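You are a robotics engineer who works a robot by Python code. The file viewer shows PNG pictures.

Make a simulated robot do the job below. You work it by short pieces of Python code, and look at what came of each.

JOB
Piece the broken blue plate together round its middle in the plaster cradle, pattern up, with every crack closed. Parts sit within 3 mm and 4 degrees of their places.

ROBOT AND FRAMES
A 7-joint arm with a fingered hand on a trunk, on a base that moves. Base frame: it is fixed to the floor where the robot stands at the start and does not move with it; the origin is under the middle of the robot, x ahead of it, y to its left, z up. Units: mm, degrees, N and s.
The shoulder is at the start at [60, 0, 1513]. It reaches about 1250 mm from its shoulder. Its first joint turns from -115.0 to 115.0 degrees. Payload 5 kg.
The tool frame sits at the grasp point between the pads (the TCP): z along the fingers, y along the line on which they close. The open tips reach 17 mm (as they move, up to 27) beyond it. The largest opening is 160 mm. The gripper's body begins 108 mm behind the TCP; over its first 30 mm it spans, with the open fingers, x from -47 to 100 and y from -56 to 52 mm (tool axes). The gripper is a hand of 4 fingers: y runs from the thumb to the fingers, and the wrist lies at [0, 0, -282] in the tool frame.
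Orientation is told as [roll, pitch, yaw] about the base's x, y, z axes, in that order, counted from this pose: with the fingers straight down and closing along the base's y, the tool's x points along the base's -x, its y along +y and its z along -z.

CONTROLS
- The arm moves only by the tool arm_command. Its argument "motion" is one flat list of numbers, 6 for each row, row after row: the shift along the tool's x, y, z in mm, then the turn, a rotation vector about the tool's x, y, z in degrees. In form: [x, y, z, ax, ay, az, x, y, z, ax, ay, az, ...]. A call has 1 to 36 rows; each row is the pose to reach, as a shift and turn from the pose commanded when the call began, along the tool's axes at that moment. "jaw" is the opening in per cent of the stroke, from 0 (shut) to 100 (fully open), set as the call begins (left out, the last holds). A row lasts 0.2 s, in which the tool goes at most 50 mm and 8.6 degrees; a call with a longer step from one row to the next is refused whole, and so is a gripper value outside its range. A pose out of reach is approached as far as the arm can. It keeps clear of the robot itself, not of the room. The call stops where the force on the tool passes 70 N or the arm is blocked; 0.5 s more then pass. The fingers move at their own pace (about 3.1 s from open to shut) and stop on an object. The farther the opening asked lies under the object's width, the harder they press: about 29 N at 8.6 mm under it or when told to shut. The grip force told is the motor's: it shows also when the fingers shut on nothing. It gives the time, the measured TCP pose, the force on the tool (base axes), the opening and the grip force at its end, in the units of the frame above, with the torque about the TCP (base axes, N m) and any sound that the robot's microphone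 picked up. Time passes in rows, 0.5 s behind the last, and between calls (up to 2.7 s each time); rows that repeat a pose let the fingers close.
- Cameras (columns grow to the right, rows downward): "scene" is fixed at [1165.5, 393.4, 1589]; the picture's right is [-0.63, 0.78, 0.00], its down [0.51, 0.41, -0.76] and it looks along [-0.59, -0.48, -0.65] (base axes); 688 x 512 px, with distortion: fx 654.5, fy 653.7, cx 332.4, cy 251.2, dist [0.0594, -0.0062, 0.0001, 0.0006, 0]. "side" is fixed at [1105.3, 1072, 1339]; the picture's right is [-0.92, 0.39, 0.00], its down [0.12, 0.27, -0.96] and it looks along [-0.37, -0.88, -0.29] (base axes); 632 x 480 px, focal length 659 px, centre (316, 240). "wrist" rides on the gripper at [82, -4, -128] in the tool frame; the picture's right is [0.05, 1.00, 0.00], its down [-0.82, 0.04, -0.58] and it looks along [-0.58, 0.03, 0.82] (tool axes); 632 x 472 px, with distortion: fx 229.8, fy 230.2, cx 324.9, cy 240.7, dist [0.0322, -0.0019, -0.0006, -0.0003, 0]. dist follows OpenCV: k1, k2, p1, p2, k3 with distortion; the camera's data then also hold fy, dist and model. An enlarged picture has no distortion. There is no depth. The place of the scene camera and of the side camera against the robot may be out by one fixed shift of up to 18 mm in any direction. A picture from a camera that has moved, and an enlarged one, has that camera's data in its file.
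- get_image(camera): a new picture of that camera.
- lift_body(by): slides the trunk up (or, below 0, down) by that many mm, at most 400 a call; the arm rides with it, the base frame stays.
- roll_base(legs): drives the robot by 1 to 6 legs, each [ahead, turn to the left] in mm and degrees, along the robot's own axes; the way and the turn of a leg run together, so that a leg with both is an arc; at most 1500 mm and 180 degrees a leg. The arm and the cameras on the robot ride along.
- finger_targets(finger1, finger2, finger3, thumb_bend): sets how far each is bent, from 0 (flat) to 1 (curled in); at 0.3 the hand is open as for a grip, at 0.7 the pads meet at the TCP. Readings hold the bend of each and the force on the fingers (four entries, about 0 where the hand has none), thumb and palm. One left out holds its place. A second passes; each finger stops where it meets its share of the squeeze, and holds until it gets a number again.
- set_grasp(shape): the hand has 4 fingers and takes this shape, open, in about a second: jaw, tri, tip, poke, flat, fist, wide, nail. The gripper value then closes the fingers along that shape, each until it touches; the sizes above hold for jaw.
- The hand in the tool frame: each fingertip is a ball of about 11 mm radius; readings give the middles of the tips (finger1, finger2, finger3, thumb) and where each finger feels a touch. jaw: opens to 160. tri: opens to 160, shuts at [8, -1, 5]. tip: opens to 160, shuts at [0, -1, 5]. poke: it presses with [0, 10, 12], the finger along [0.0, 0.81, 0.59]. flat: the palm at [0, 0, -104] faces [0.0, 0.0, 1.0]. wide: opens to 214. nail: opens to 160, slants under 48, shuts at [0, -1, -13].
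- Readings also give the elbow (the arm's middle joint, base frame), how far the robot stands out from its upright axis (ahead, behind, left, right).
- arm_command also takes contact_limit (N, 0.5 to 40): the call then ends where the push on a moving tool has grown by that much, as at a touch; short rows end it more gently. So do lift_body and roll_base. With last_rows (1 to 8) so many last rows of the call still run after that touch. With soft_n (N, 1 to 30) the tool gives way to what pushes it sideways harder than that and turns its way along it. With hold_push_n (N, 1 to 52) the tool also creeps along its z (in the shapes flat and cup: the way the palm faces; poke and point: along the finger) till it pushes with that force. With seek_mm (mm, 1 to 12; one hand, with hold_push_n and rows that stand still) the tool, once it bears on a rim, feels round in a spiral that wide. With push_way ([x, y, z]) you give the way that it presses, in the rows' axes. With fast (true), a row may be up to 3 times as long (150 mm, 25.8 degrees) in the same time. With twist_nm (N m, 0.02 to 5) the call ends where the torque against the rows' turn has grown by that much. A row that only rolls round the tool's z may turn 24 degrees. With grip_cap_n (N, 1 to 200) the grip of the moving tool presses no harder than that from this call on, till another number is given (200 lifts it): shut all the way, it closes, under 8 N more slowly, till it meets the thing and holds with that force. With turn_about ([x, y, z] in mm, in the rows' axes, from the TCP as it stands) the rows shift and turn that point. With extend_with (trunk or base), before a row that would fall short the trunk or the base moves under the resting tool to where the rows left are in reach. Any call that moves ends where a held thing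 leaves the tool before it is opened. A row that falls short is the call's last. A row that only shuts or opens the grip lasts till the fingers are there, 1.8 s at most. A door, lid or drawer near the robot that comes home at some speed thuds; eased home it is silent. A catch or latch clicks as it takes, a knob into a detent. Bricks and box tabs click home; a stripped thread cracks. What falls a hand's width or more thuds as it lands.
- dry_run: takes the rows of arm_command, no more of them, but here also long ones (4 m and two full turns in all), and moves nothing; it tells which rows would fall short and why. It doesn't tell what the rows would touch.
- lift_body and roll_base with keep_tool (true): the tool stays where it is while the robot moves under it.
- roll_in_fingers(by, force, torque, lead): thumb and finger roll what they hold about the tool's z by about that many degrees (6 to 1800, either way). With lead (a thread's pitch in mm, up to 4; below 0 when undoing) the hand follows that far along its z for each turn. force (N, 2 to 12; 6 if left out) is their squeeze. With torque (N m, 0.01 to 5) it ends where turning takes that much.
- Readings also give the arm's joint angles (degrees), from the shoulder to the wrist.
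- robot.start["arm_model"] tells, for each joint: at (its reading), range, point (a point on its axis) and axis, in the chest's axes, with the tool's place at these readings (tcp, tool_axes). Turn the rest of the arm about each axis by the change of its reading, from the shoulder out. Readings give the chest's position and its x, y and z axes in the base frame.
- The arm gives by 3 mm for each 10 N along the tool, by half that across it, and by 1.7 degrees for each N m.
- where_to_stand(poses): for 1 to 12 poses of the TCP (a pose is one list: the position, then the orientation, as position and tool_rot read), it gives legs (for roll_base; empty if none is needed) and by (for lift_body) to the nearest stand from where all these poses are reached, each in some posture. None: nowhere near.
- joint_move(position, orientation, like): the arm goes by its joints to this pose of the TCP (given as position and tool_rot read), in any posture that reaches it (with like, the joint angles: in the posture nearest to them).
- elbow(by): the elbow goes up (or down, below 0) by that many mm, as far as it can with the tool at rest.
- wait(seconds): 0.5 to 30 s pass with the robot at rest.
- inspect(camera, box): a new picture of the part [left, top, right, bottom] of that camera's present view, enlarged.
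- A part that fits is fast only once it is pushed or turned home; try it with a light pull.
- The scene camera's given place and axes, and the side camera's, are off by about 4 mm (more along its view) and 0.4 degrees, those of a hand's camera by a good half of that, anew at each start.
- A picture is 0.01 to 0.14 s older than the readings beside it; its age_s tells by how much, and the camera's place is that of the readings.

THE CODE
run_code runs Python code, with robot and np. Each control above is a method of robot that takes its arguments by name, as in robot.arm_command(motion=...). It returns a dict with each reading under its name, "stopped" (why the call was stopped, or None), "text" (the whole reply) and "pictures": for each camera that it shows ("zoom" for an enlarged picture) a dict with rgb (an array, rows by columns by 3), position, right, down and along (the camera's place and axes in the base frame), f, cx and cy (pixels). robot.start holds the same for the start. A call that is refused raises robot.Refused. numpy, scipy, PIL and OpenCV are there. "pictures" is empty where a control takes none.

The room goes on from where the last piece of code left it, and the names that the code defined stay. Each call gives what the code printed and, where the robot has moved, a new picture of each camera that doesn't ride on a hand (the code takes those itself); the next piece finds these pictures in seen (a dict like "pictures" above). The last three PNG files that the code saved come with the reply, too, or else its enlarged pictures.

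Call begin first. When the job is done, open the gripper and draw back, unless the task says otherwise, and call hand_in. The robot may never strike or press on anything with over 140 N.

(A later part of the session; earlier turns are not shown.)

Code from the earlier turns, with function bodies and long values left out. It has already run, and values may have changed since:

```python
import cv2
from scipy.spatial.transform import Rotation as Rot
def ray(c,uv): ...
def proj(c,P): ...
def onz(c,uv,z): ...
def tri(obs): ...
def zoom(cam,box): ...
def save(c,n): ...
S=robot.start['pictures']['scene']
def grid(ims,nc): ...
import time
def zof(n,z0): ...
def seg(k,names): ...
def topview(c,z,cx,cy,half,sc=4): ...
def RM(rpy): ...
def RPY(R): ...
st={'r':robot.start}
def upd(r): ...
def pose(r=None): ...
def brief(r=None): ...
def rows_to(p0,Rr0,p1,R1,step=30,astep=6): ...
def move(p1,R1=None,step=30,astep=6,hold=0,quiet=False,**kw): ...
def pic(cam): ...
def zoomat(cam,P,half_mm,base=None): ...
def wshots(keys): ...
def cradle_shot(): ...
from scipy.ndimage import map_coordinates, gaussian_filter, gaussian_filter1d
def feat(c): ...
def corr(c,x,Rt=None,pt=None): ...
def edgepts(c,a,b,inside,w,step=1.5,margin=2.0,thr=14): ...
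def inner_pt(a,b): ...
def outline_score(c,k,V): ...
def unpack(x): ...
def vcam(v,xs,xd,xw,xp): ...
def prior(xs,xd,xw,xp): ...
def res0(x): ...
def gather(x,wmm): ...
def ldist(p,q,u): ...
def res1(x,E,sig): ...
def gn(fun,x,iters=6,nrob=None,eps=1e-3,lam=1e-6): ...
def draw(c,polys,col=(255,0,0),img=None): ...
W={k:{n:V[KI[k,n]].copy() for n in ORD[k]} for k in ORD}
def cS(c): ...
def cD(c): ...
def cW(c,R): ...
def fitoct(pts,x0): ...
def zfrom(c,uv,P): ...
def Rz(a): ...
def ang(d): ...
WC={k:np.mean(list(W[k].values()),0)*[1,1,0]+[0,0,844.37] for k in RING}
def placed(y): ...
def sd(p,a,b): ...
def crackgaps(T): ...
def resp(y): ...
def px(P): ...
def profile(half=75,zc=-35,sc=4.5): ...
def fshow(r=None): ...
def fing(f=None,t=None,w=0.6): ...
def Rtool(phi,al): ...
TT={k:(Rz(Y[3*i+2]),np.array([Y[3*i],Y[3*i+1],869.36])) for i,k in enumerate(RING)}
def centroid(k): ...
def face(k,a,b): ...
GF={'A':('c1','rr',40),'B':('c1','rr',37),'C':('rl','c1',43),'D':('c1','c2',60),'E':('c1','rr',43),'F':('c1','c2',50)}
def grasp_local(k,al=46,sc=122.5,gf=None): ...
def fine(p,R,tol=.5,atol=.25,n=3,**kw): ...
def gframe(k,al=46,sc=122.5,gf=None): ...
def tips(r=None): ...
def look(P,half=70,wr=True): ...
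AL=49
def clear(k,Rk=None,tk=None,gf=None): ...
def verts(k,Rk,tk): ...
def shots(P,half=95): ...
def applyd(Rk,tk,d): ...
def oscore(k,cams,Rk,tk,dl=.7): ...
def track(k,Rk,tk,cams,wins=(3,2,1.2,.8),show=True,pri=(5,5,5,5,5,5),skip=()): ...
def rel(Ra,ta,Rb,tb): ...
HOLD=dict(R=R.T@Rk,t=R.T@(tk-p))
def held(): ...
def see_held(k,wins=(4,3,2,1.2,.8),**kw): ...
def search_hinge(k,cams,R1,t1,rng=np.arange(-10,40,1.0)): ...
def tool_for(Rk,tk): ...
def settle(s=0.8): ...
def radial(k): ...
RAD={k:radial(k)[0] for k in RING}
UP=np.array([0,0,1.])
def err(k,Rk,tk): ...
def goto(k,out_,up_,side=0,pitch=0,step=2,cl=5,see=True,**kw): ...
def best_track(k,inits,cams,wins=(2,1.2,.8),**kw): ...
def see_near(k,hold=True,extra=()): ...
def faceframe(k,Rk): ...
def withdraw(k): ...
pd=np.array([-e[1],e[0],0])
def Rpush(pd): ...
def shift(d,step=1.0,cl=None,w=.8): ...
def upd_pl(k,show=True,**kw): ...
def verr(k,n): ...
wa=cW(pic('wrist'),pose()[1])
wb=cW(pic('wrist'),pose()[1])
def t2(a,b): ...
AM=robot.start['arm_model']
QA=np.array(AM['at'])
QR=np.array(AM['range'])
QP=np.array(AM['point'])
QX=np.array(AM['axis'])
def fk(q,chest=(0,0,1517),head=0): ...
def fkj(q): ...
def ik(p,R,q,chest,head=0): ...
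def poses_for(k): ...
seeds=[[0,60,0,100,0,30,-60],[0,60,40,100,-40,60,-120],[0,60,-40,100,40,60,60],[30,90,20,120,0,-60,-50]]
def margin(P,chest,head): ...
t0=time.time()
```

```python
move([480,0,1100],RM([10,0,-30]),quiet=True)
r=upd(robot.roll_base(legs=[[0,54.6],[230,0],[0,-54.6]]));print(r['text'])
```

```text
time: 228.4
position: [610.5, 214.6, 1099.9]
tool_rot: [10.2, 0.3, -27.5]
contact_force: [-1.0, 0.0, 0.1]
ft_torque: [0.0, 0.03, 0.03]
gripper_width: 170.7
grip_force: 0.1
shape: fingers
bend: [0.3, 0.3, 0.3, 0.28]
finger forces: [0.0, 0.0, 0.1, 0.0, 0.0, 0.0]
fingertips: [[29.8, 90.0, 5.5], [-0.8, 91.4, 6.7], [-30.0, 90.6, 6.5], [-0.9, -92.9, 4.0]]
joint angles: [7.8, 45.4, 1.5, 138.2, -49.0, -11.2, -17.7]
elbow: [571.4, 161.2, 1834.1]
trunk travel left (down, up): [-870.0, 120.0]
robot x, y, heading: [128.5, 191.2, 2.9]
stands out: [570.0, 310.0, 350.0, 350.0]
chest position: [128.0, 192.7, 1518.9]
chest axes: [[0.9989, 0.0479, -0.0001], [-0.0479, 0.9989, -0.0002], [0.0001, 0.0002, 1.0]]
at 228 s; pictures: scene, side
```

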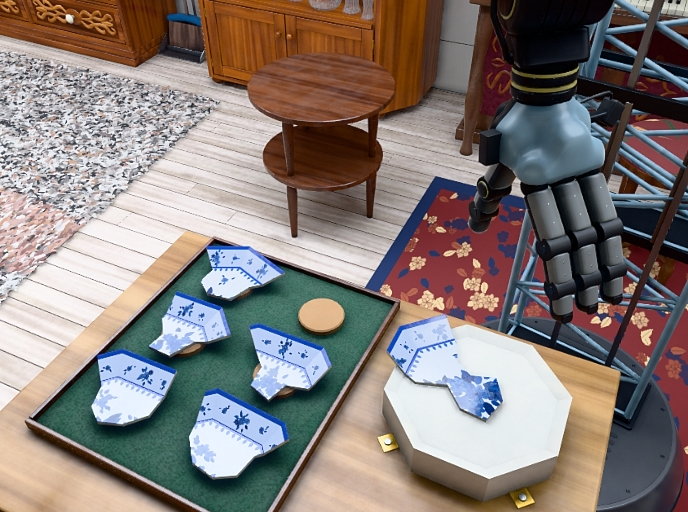

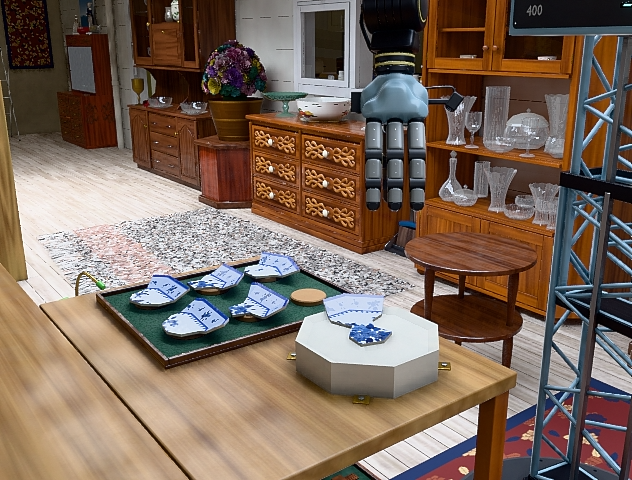

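```python
GF['A']=('rl','c1',37.5)
fing(.7,.55,1.2);fing(.785,None);fing(None,.597)
k='A';pg,Rg,up,out=gframe(k,AL)
move([620,-100,1060],RM([25,0,-50]),quiet=True)
move(pg+out*35+UP*70,Rg,hold=1)
move(pg+up*4+out*30+UP*10,Rg,step=12,hold=1);settle();clear(k)
def tipview(half=55):
    T=tips();cams=shots(T[1],half)+[cW(zoomat('wrist',T[1]*.5+T[3]*.5,45),pose()[1])];ims=[]
    for c in cams:
        im=(255*(c['rgb']/255.)**.6).astype(np.uint8)
        for t,rad in zip(T,(11,11,11,12.5)):
            uv=proj(c,t)[0];rr=rad*c['f']/((t-c['position'])@c['along']);cv2.circle(im,tuple(int(v) for v in uv),int(rr),(255,255,0),1,cv2.LINE_AA)
        if k in W: im=draw(c,[verts(k,np.eye(3),WC[k])],img=im)
        ims.append(im)
    save(grid(ims,3)[:, :1990],'a.png')
tipview()
```

```text
bend [0.7, 0.7, 0.7, 0.55] tips [[10.8, 6.9], [10.0, 6.5], [10.9, 6.9], [-43.9, 5.3]] ff [0.0, 0.0, 0.0, 0.0, 0.2, 0.1] g 0.0 w 47.7 None
bend [0.78, 0.78, 0.78, 0.55] tips [[-6.2, -7.4], [-5.6, -5.6], [-6.3, -6.1], [-43.1, 3.7]] ff [0.0, 0.0, 0.1, 0.0, 0.1, 0.0] g 0.1 w 33.6 None
bend [0.78, 0.78, 0.78, 0.59] tips [[-6.2, -7.4], [-5.6, -5.6], [-6.3, -6.1], [-34.9, 3.9]] ff [0.0, 0.0, 0.0, 0.0, 0.0, 0.0] g 0.0 w 28.7 None
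t 239.1 p [616.6, -281.9, 949.4] rot [40.7, -0.1, -52.0] F [0.5, 0.2, 0.6] T [0.0, 0.01, -0.04] w 28.4 g 0.1 stop None q [64.2, 76.0, -3.7, 89.2, -113.1, -48.5, 18.5]
t 240.4 p [626.8, -279.8, 893.1] rot [41.3, -0.1, -52.1] F [-0.6, -0.3, -0.3] T [0.02, 0.0, 0.0] w 28.4 g 0.1 stop None q [64.1, 83.1, -3.0, 82.6, -112.4, -48.1, 18.3]
gap fingers [13.91 13.87 13.47] thumb -11.1 in from rim [-25.48 -23.68 -24.5  -25.77] along [64.62 35.12  5.52 35.05] thumb z 867.7
at 241 s; pictures: scene, side, a.png
```

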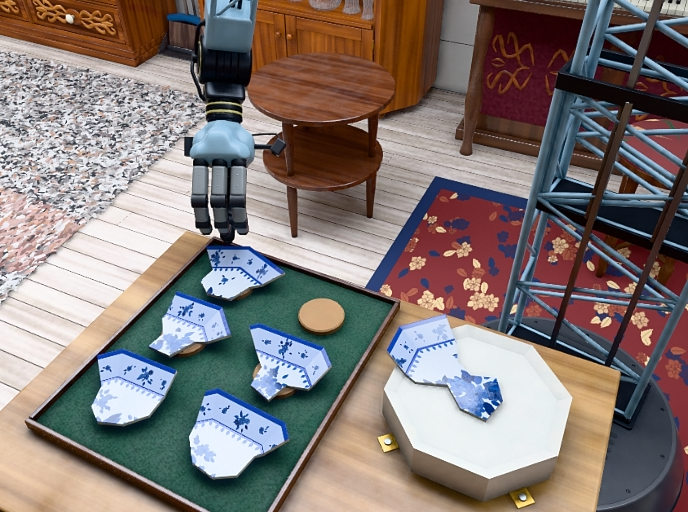

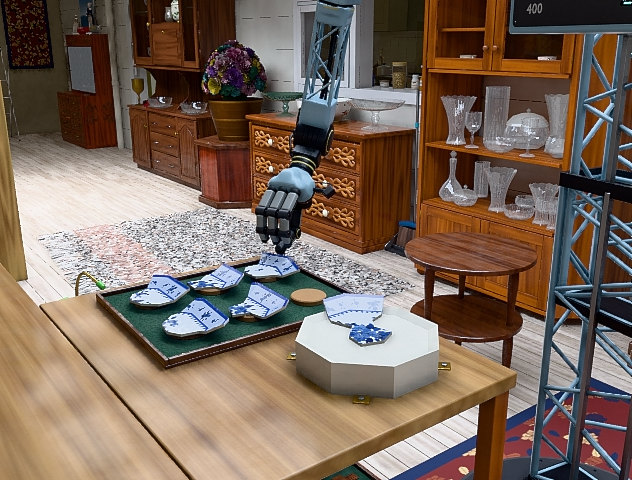

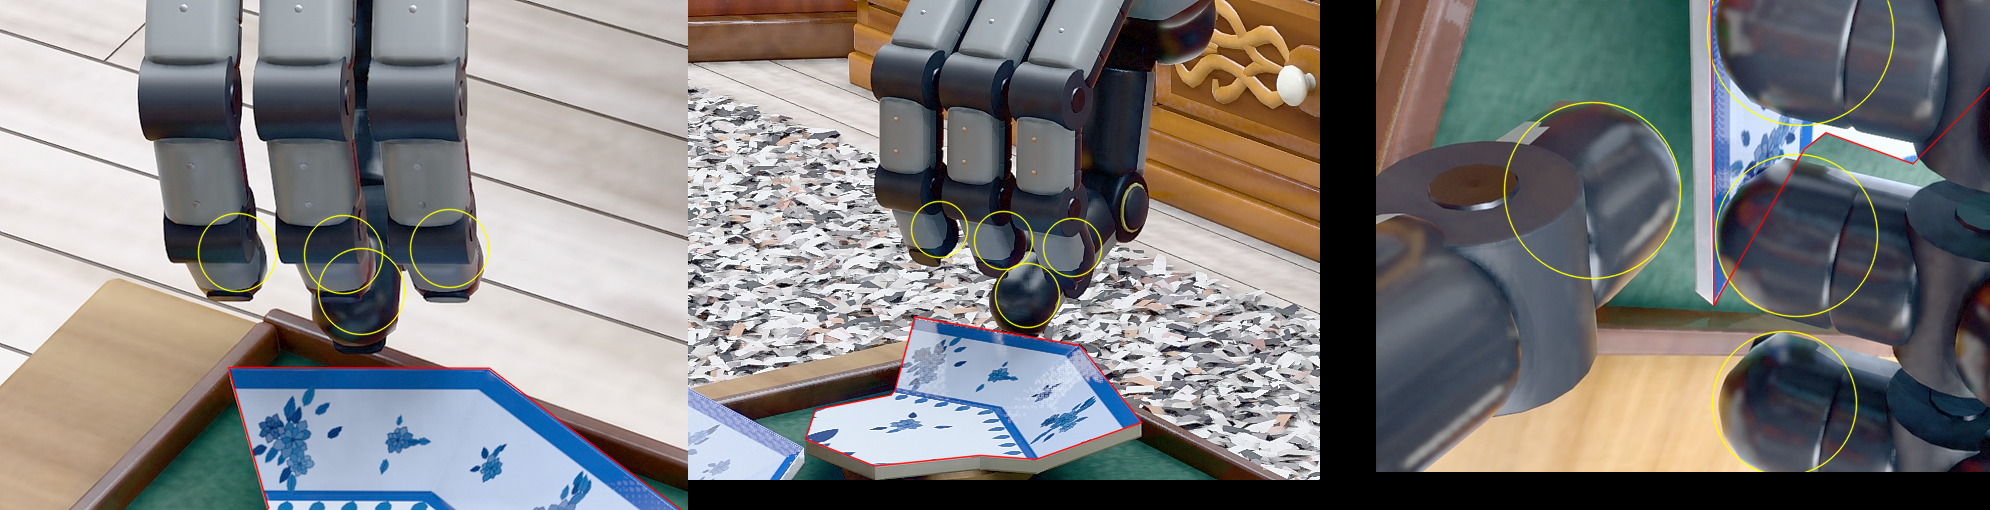

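```python
move(pg+up*3.5+out*20,Rg,step=4,contact_limit=5);settle();clear(k)
move(pg+up*3.5+out*10,Rg,step=3,contact_limit=5);settle();clear(k);fshow()
tipview()
```

```text
t 242.7 p [628.7, -273.1, 875.3] rot [41.3, 0.4, -51.9] F [0.7, -0.1, -0.4] T [0.01, -0.04, -0.04] w 28.4 g 0.0 stop None q [63.6, 84.9, -3.0, 81.3, -112.0, -47.9, 18.4]
gap fingers [ 0.55  0.28 -0.34] thumb 2.5 in from rim [-12.03 -10.   -10.58 -12.03] along [68.74 39.25  9.65 39.4 ] thumb z 849.3
t 244.7 p [639.8, -267.2, 872.8] rot [40.8, -0.1, -52.0] F [0.1, 0.3, 0.3] T [0.01, -0.03, 0.0] w 28.4 g 0.1 stop None q [63.5, 84.3, -1.7, 82.1, -112.0, -46.0, 18.2]
gap fingers [3.73 3.7  3.33] thumb -0.9 in from rim [ 0.02  1.87  1.09 -0.44] along [66.41 36.91  7.31 36.82] thumb z 847.1
bend [0.78, 0.78, 0.78, 0.59] tips [[-6.2, -7.4], [-5.6, -5.6], [-6.3, -6.1], [-34.9, 3.9]] ff [0.0, 0.0, 0.0, 0.0, 0.1, 0.1] g 0.1 w 28.4 None
at 246 s; pictures: scene, side, a.png
```

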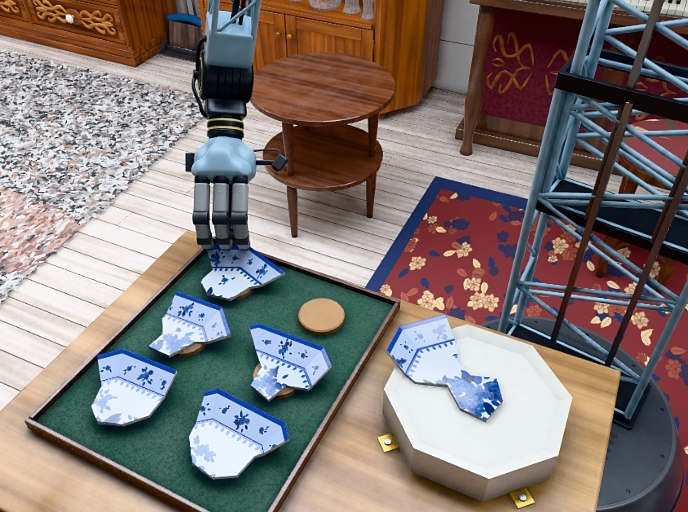

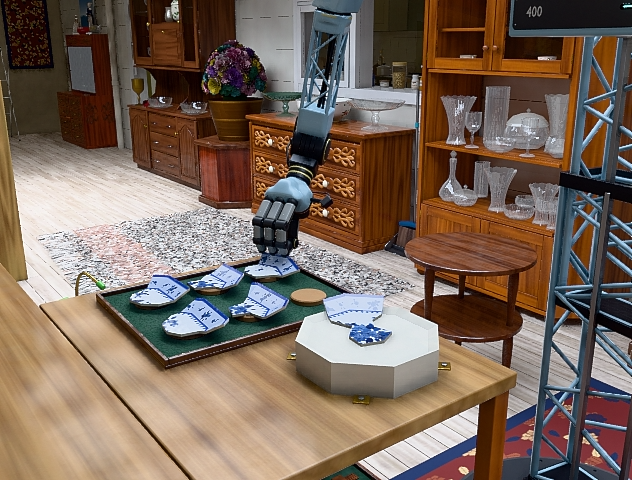

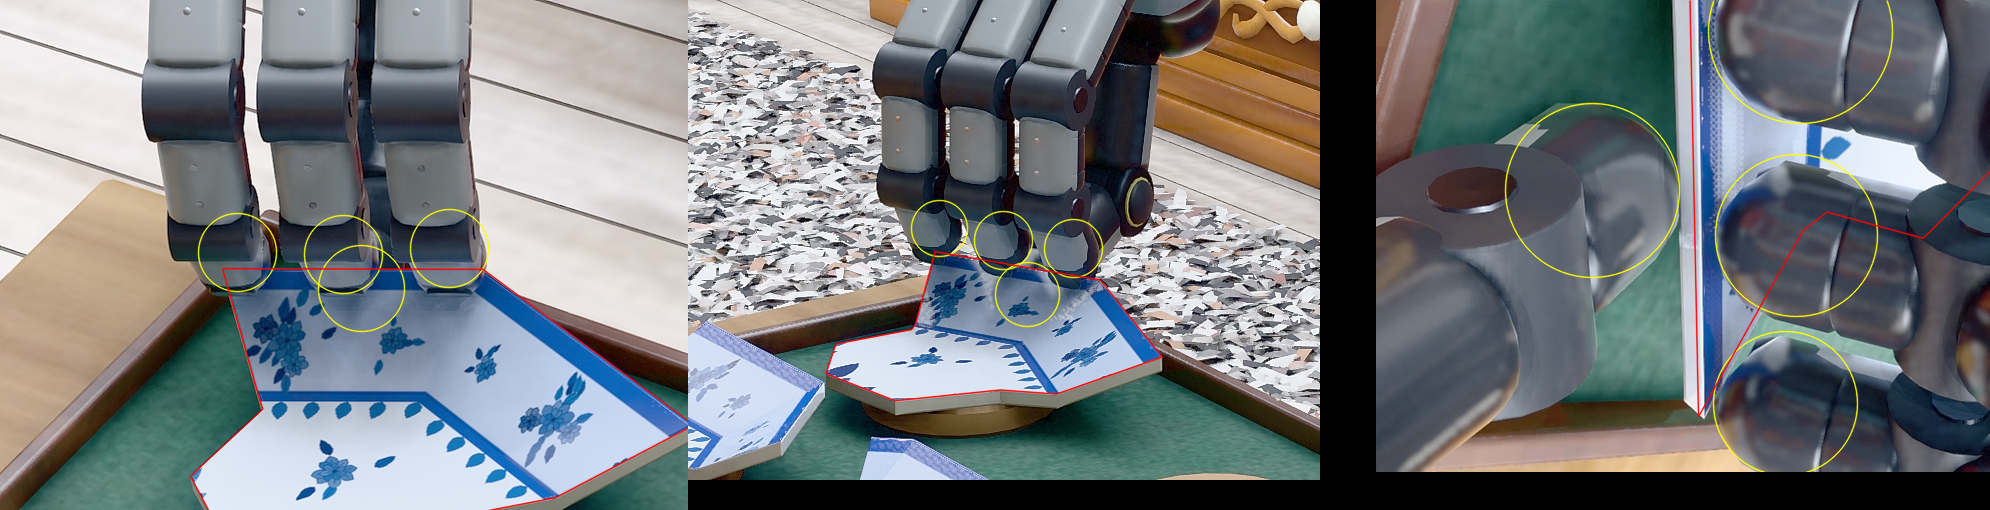

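```python
e_=face(k,*GF[k][:2])[2]
shift(e_*3-out*5,step=2,cl=6);clear(k)
shift(-out*4.5,step=2,cl=6);clear(k)
tipview()
```

```text
shift [ 1.7  5.1 -2.3] stop None F [0.01, 0.27, 0.03] ff [0.0, 0.0, 0.1, 0.0, 0.0, 0.1] p [641.1, -263.1, 869.9]
gap fingers [2.69 2.66 2.29] thumb 0.1 in from rim [4.6  6.44 5.67 4.14] along [68.92 39.42  9.82 39.32] thumb z 844.1
shift [ 3.2  2.5 -2. ] stop None F [0.41, 0.16, 0.56] ff [0.0, 0.0, 0.1, 0.0, 0.3, 0.0] p [645.0, -261.4, 866.4]
gap fingers [3.18 1.41 0.99] thumb -0.1 in from rim [10.96 11.7  10.95 10.1 ] along [68.76 38.35  8.75 38.51] thumb z 841.6
at 249 s; pictures: scene, side, a.png
```

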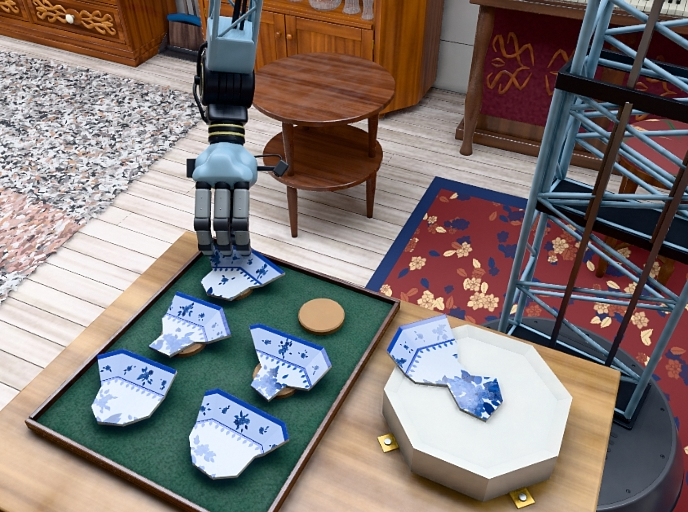

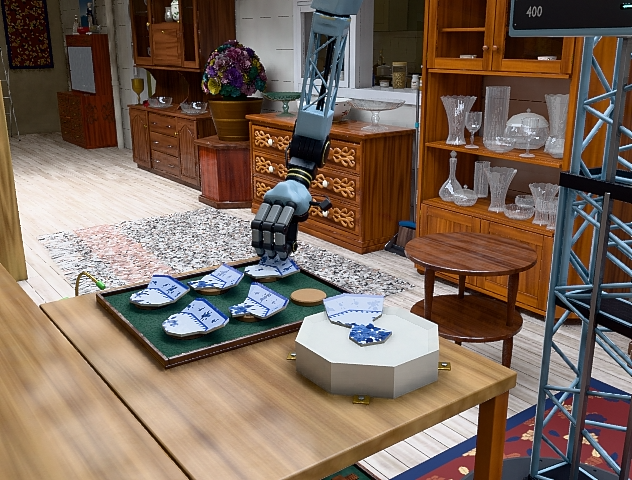

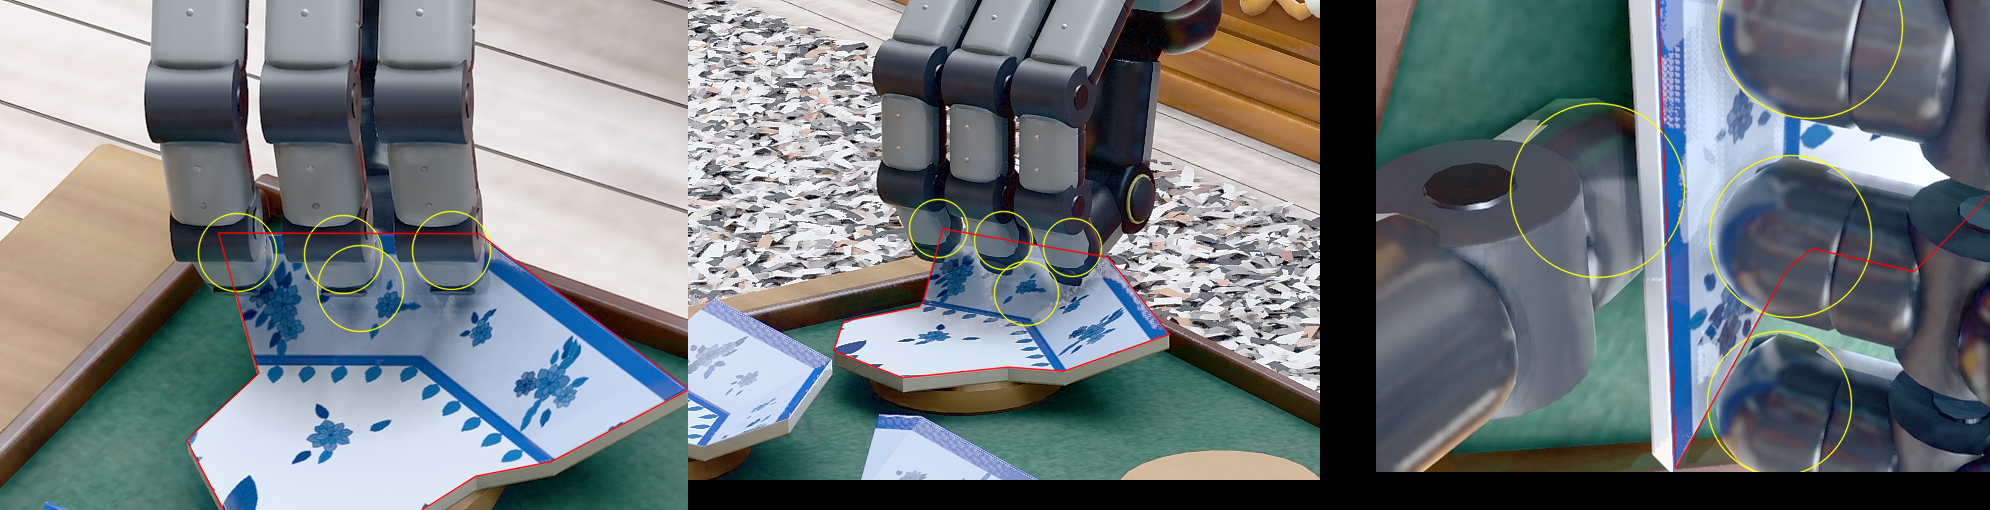

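```python
shift(out*1.8+up*1.0+e_*1.0,step=1.5);clear(k)
fing(None,.63);print(st['r'].get('touch'));fing(None,.645);print(st['r'].get('touch'));clear(k)
def lift_check(k,h=16):
    p,R=pose();Rk,tk=track(k,np.eye(3),WC[k],shots(WC[k]),show=False);HOLD.update(R=R.T@Rk,t=R.T@(tk-p));print('moved by the grip',rel(Rk,tk,np.eye(3),WC[k]))
    shift(UP*h-out*[1,1,0]*1.5,step=3,w=1.5);fshow();print(st['r'].get('touch'))
    return refind(k)
def refind(k,rng=np.arange(-25,25,1.)):
    R1,t1=held();cams=shots(t1);R1,t1=search_hinge(k,cams,R1,t1,rng)
    inits=[(R1,t1)]+[applyd(R1,t1,np.r_[0,0,0,v]) for v in([2,0,0],[-2,0,0],[0,2,0],[0,-2,0],[0,0,2.5],[0,0,-2.5])]
    Rk,tk=best_track(k,inits,cams,(4,3,2,1.2,.8));p,R=pose();HOLD.update(R=R.T@Rk,t=R.T@(tk-p))
    print('pose',rel(Rk,tk,np.eye(3),WC[k]),'lowest underside %.1f'%(verts(k,Rk,tk)[:,2].min()-5));clear(k,Rk,tk);return Rk,tk
Rk,tk=lift_check(k,20)
```

```text
shift [-1.5  0.1  1.7] stop None F [-0.1, -0.17, -0.58] ff [0.0, 0.1, 0.0, 0.0, 0.4, 0.0] p [642.6, -259.5, 868.5]
gap fingers [3.56 2.95 2.58] thumb -0.4 in from rim [10.01 10.11  9.33  8.77] along [71.53 41.33 11.73 41.14] thumb z 842.5
bend [0.78, 0.79, 0.79, 0.61] tips [[-6.8, -6.9], [-8.2, -7.0], [-7.9, -7.0], [-30.3, 3.5]] ff [6.0, 2.8, 4.5, 0.0, 12.4, 0.1] g 13.2 w 25.1 None
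[[36.5, -12.6, 3.1], [-6.2, -14.9, 2.6], [-33.0, -14.2, 2.7], [-0.3, -22.4, -3.0]]
bend [0.78, 0.78, 0.78, 0.6] tips [[-5.6, -6.7], [-7.7, -7.4], [-5.3, -6.8], [-30.4, 3.4]] ff [4.0, 0.2, 3.4, 0.0, 7.1, 0.0] g 7.6 w 24.9 None
[[36.8, -13.0, 3.0], None, [-33.0, -12.2, 3.1], [0.6, -20.9, -2.7]]
gap fingers [3.67 1.99 3.99] thumb -4.9 in from rim [8.62 7.18 8.64 8.62] along [71.49 41.29 10.89 41.19] thumb z 846.5
moved by the grip [-2.24  1.84  0.85 -1.55  0.01  3.65]
shift [ 1.1  0.8 20. ] stop None F [-0.1, -0.05, -1.09] ff [4.5, 2.2, 5.7, 0.0, 13.2, 0.0] p [645.4, -260.1, 890.1]
bend [0.8, 0.8, 0.79, 0.6] tips [[-9.2, -8.7], [-8.9, -9.9], [-8.6, -8.9], [-31.0, 3.5]] ff [4.5, 2.2, 5.7, 0.0, 13.2, 0.0] g 12.9 w 24.3 None
[[35.8, -16.2, 1.3], [-1.4, -17.8, -4.5], [-31.8, -16.1, -2.0], [0.0, -21.2, 1.1]]
hinge (np.float32(50.68741), np.float64(11.0))
scores [159, 159, 159, 159, 159, 159, 159]
A fit n [155, 140] inl 230 med 0.31
pose [ 0.16 -2.3  11.51 -9.9   6.73 -1.49] lowest underside 840.5
gap fingers [ 1.08  0.48 -0.62] thumb -4.2 in from rim [ 1.75  2.24  5.03 11.18] along [67.46 38.15  6.57 39.17] thumb z 867.2
at 258 s; pictures: scene, side, b.png
```

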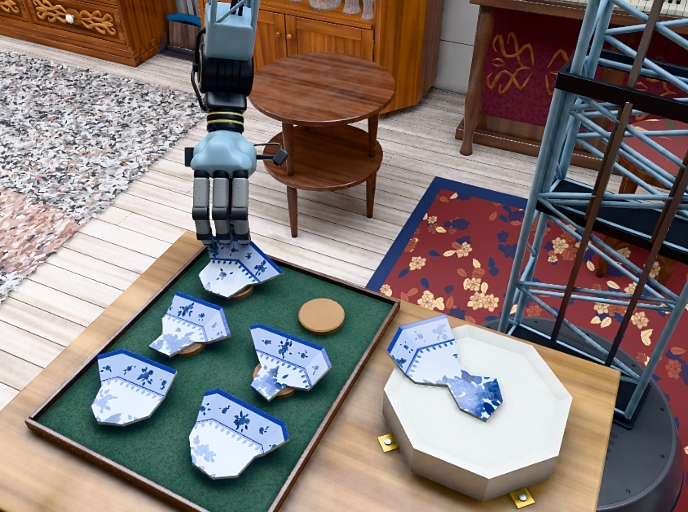

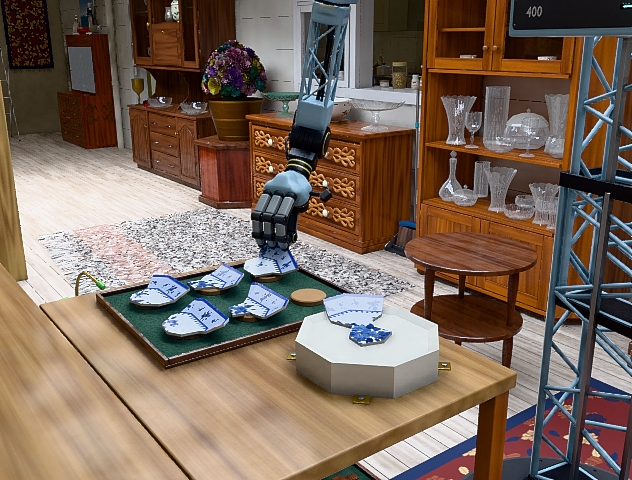

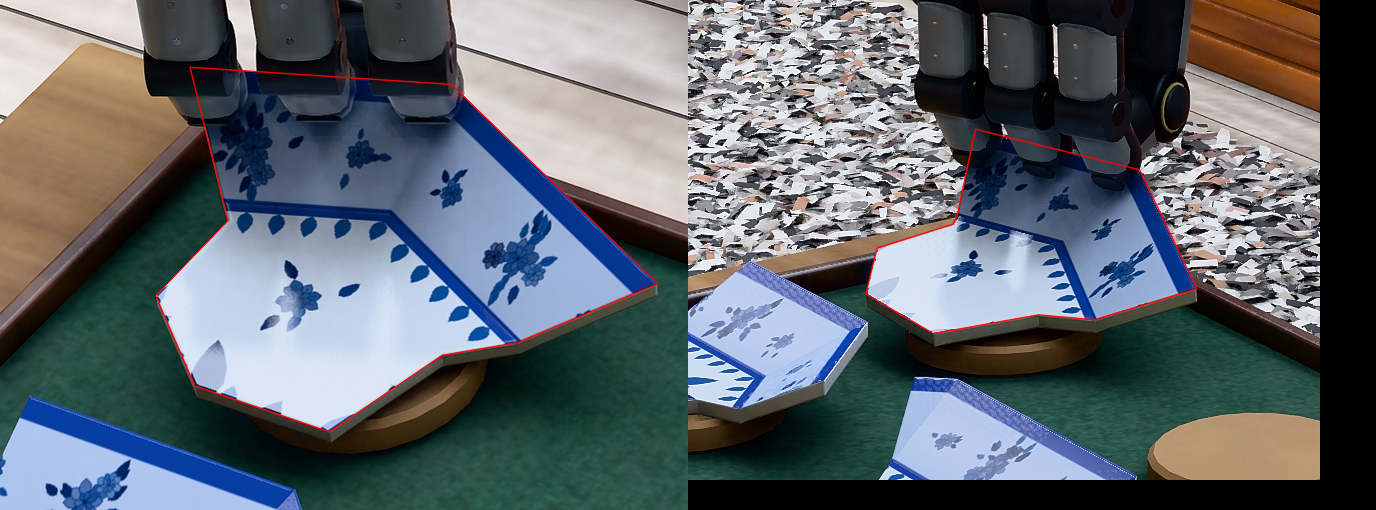

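```python
fing(None,.70,1.0);print(st['r'].get('touch'),st['r']['mean force'])
Rk,tk=refind(k,np.arange(-8,8,1.))
tipview()
```

```text
bend [0.79, 0.78, 0.8, 0.7] tips [[-8.7, -8.3], [-7.1, -6.9], [-9.3, -10.2], [-27.8, 11.8]] ff [0.1, 7.1, 2.5, 0.0, 10.5, 0.0] g 10.1 w 25.9 None
[None, [6.3, -12.4, 3.3], [-25.3, -17.0, -0.5], [-0.9, -18.3, 6.9]] [-0.19, -0.02, -1.01]
hinge (np.float32(25.908817), np.float64(1.0))
scores [18, 18, 17, 17, 15, 13, 11]
A fit n [16, 46] inl 30 med 0.83
pose [  3.91  -3.31   6.67 -10.07   4.62  -0.59] lowest underside 836.9
gap fingers [6.31 5.51 2.06] thumb -9.3 in from rim [-2.66  0.7  -1.4  14.43] along [70.58 40.61 11.22 42.62] thumb z 863.0
at 260 s; pictures: scene, side, b.png, a.png
```

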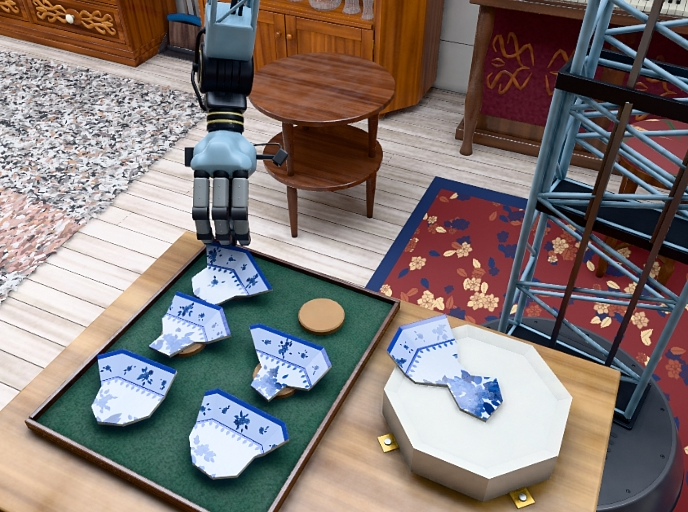

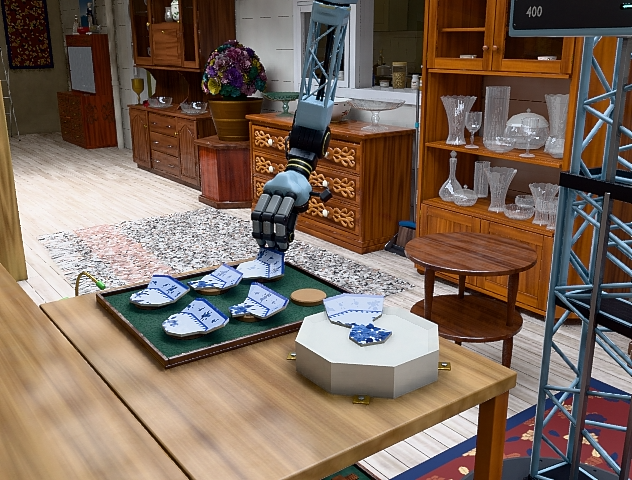

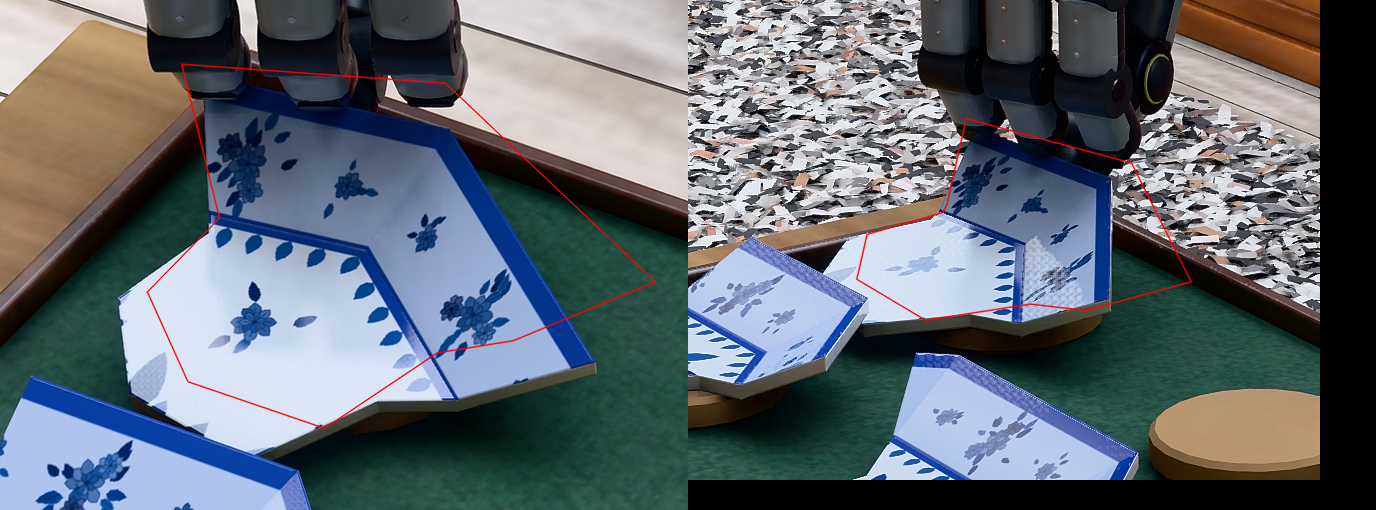

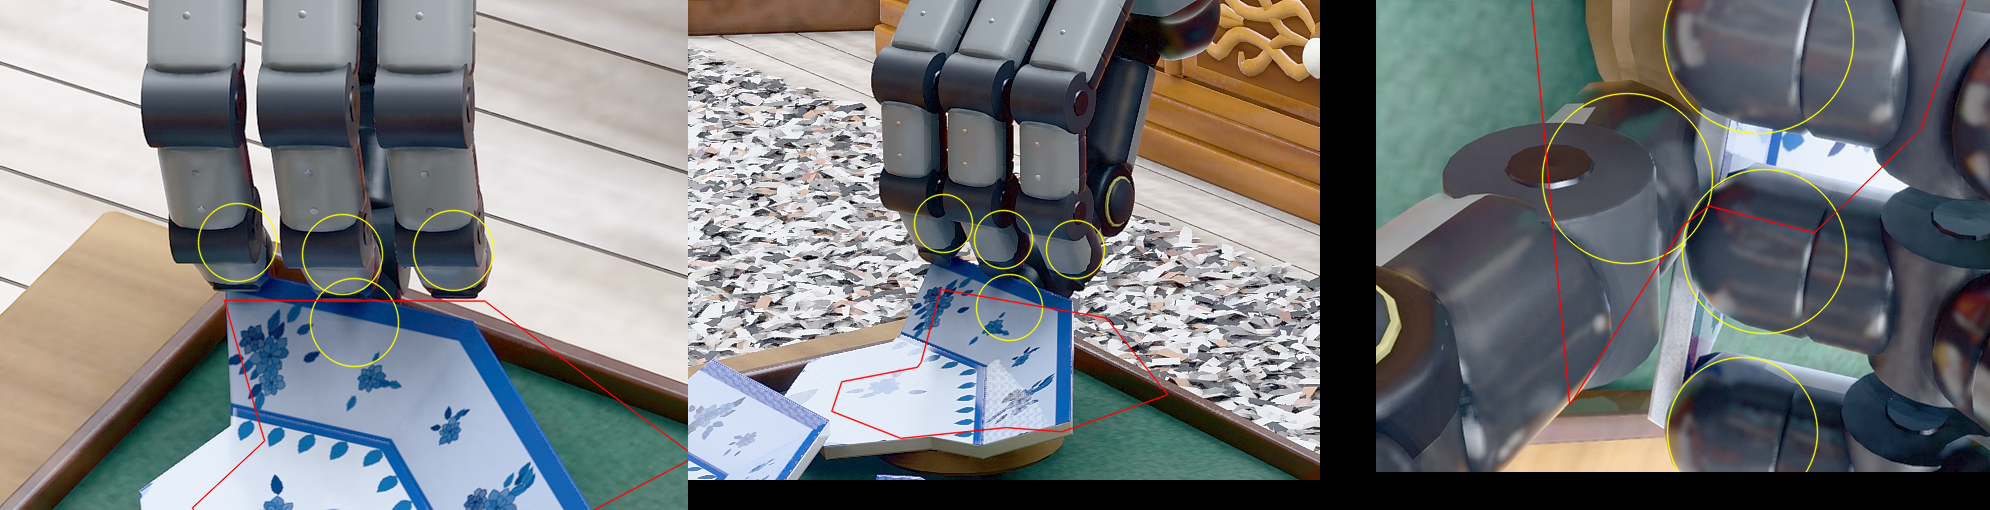

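```python
def gsearch(k,cams,R1,t1,sp=8,sa=8,n=400,gens=8):
    rng=np.random.default_rng(0);mu=np.zeros(6);sg=np.r_[[sp]*3,[sa]*3].astype(float)
    blur=[]
    for c in cams:
        d=dict(c);d['_f']=gaussian_filter(feat(c),3);blur.append(d)
    pop=mu+sg*rng.standard_normal((n*4,6))
    for g in range(gens):
        dl=max(.8,4*0.75**g);sc=np.array([oscore(k,blur,*applyd(R1,t1,d),dl) for d in pop]);el=pop[np.argsort(-sc)[:25]]
        pop=np.vstack([el,el[rng.integers(0,25,n)]+rng.standard_normal((n,6))*sg*0.4*0.7**g])
    return [applyd(R1,t1,d) for d in el[:5]]
cams=shots(WC['A']+[10,0,0],105)
Rk,tk=best_track('A',gsearch('A',cams,Rot.from_rotvec(np.radians([-8,6,-14])).as_matrix(),WC['A']+[12,-12,6]),cams,(3,2,1.2,.8))
p,R=pose();HOLD.update(R=R.T@Rk,t=R.T@(tk-p))
print(rel(Rk,tk,np.eye(3),WC['A']));print(verts('A',Rk,tk));clear('A',Rk,tk)
print('centroid',Rk@np.r_[centroid('A')[0],0]+tk,'was',WC['A']+np.r_[centroid('A')[0],0])
Rc,tc=track('C',np.eye(3),WC['C'],shots(WC['C']),show=False);print('C moved',rel(Rc,tc,np.eye(3),WC['C']));print(verts('C',Rc,tc))
c=cS(zoomat('scene',[638,-65,839],50,cS(S)));im=topview(c,839.3,638,-65,50,4).copy()
m=(im[...,0].astype(int)-im[...,2]>45)&(im[...,0]>140);n_,lab,stt,cen=cv2.connectedComponentsWithStats(m.astype(np.uint8));j=1+stt[1:,4].argmax()
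print('B stand',638-50+cen[j][0]/4,-65+50-cen[j][1]/4,'r',np.sqrt(stt[j,4]/np.pi)/4,'B centroid',WC['B'][:2]+centroid('B')[0]);save(im,'a.png')
```

```text
scores [184, 184, 184, 184, 184]
A fit n [176, 151] inl 281 med 0.32
[ 17.67  -2.14   5.57  -8.09   7.26 -14.47]
[[ 652.68 -299.51  879.39]
 [ 622.99 -232.11  875.25]
 [ 655.28 -148.76  860.14]
 [ 677.74 -180.96  843.76]
 [ 691.03 -196.99  843.84]
 [ 726.39 -211.04  840.48]
 [ 730.87 -250.5   844.77]
 [ 711.12 -275.75  850.79]
 [ 680.46 -271.95  854.75]
 [ 676.26 -275.93  855.86]]
gap fingers [-5.11 -0.63  1.08] thumb -3.3 in from rim [-16.91  -8.44  -5.32   5.74] along [64.79 36.17  6.72 36.43] thumb z 863.0
centroid [ 672.51 -231.04  850.79] was [ 654.1  -231.41  844.37]
C moved [-0.03 -0.17 -0.12 -0.08  0.02 -0.04]
[[ 751.88 -261.6   861.2 ]
 [ 732.42 -180.86  861.1 ]
 [ 762.83 -131.12  861.02]
 [ 785.05 -160.85  844.2 ]
 [ 795.37 -174.68  844.21]
 [ 836.96 -184.51  844.21]
 [ 844.12 -221.76  844.26]
 [ 815.09 -223.64  844.27]
 [ 795.39 -249.23  844.31]
 [ 785.07 -252.01  844.32]]
B stand 634.3529904326055 -66.89729559435574 r 34.638265442515156 B centroid [621.25 -72.02]
at 260 s; pictures: b.png, a.png
```

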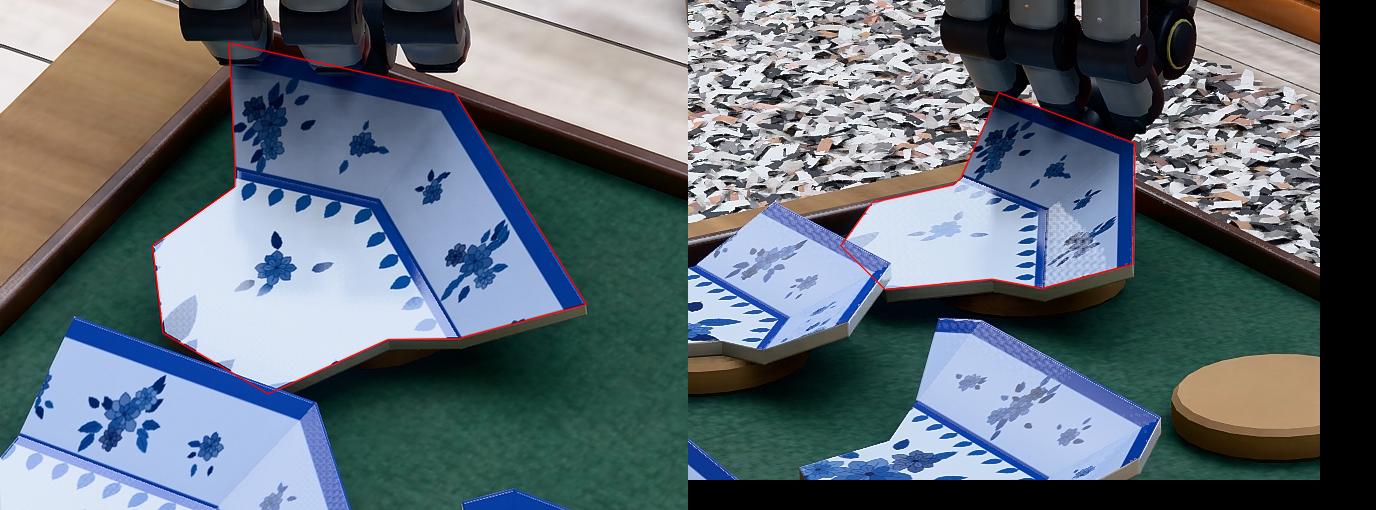

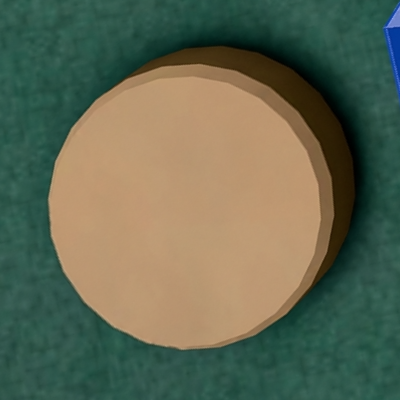

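```python
nz=Rk[:,2];ax=np.cross(nz,UP);Rl=Rot.from_rotvec(ax/np.linalg.norm(ax)*np.arcsin(np.linalg.norm(ax))).as_matrix()
piv=np.array([690,-206,839.3]);hp=tips()[3]+[5,4,9];d=Rl@(hp-piv)+piv-hp;print(d)
shift(d*.5,step=1.2,cl=6);fshow()
shift(d*.45,step=1.2,cl=6);fshow()
cams=shots(WC['A']+[10,0,0],105)
Rk,tk=best_track('A',gsearch('A',cams,Rl@Rk,Rl@(tk-piv)+piv,4,4),cams,(3,2,1.2,.8));print(rel(Rk,tk,np.eye(3),WC['A']));clear('A',Rk,tk)
```

```text
[ -3.63  -3.14 -14.89]
shift [-1.8 -1.6 -7.4] stop None F [0.46, -0.12, -0.71] ff [0.0, 7.4, 2.4, 0.0, 10.5, 0.0] p [642.9, -261.8, 882.5]
bend [0.79, 0.79, 0.8, 0.7] tips [[-8.7, -8.3], [-7.1, -7.9], [-9.3, -10.2], [-27.8, 11.8]] ff [0.0, 7.4, 2.4, 0.0, 10.5, 0.0] g 10.1 w 25.9 None
shift [-1.6 -1.4 -6.7] stop None F [0.23, 0.11, -0.21] ff [0.1, 6.8, 0.5, 0.1, 7.2, 0.1] p [639.8, -262.4, 875.2]
bend [0.78, 0.76, 0.76, 0.7] tips [[-6.1, -5.5], [-2.7, -3.1], [-2.3, -5.2], [-21.8, 12.4]] ff [0.1, 6.8, 0.5, 0.1, 7.2, 0.1] g 7.2 w 23.6 None
scores [191, 191, 191, 191, 191]
A fit n [181, 153] inl 303 med 0.15
[ 17.25   2.05   2.85  -4.24  -0.61 -10.3 ]
gap fingers [-5.85 -2.62 -0.64] thumb -2.0 in from rim [-13.02  -3.94   0.03   3.84] along [66.78 37.44  6.89 38.96] thumb z 851.6
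at 265 s; pictures: scene, side, b.png
```

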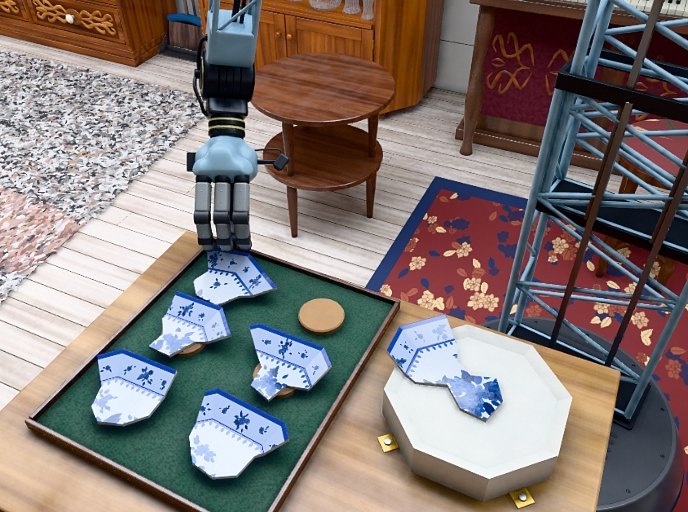

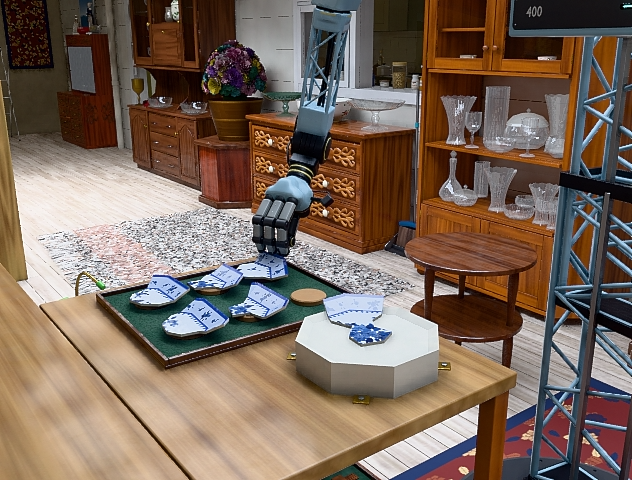

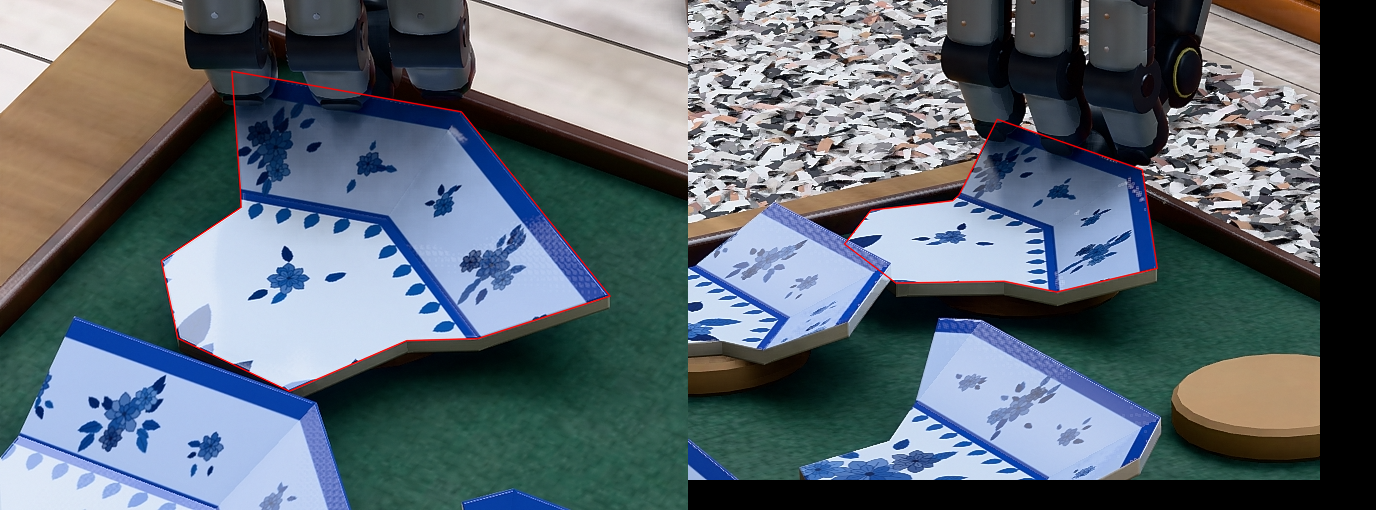

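```python
shift([-.5,-.5,-4.0],step=1,cl=6);fshow()
fing(None,.60);fing(.75,None)
shift(out*18+up*3,step=3,cl=6);shift(UP*35+out*10,step=8)
cams=shots(WC['A']+[10,0,0],105)
Rk,tk=best_track('A',gsearch('A',cams,Rz(-10),WC['A']+[17,2,0],3,3),cams,(3,2,1.2,.8));print(rel(Rk,tk,np.eye(3),WC['A']));TA=(Rk,tk)
```

```text
shift [-0.5 -0.5 -4. ] stop None F [0.04, -0.66, 0.4] ff [0.0, 7.2, 0.4, 0.0, 7.5, 0.0] p [640.1, -263.7, 872.1]
bend [0.78, 0.76, 0.77, 0.7] tips [[-6.1, -5.5], [-2.3, -4.0], [-2.3, -5.2], [-21.8, 12.4]] ff [0.0, 7.2, 0.4, 0.0, 7.5, 0.0] g 7.0 w 23.7 None
bend [0.78, 0.78, 0.78, 0.6] tips [[-5.4, -5.5], [-5.4, -5.6], [-6.0, -7.1], [-40.8, 8.1]] ff [0.0, 0.0, 0.1, 0.1, 9.0, 0.0] g 4.1 w 33.8 None
bend [0.75, 0.75, 0.75, 0.65] tips [[0.2, -1.5], [-1.5, -0.9], [0.8, -0.2], [-35.7, 10.2]] ff [0.0, 0.0, 0.1, 0.0, 3.1, 0.0] g 1.3 w 33.2 None
shift [-11.6  -9.   10.8] stop None F [0.28, -0.07, -0.09] ff [0.0, 0.0, 0.1, 0.1, 0.1, 0.1] p [628.9, -274.2, 882.8]
shift [-7.  -5.5 39.5] stop None F [0.16, -0.06, 0.04] ff [0.0, 0.1, 0.0, 0.0, 0.0, 0.1] p [622.8, -278.8, 922.3]
scores [222, 222, 222, 222, 222]
A fit n [203, 182] inl 361 med 0.15
[14.12  0.93 -0.04 -0.03  0.09 -7.98]
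at 276 s; pictures: scene, side, b.png
```

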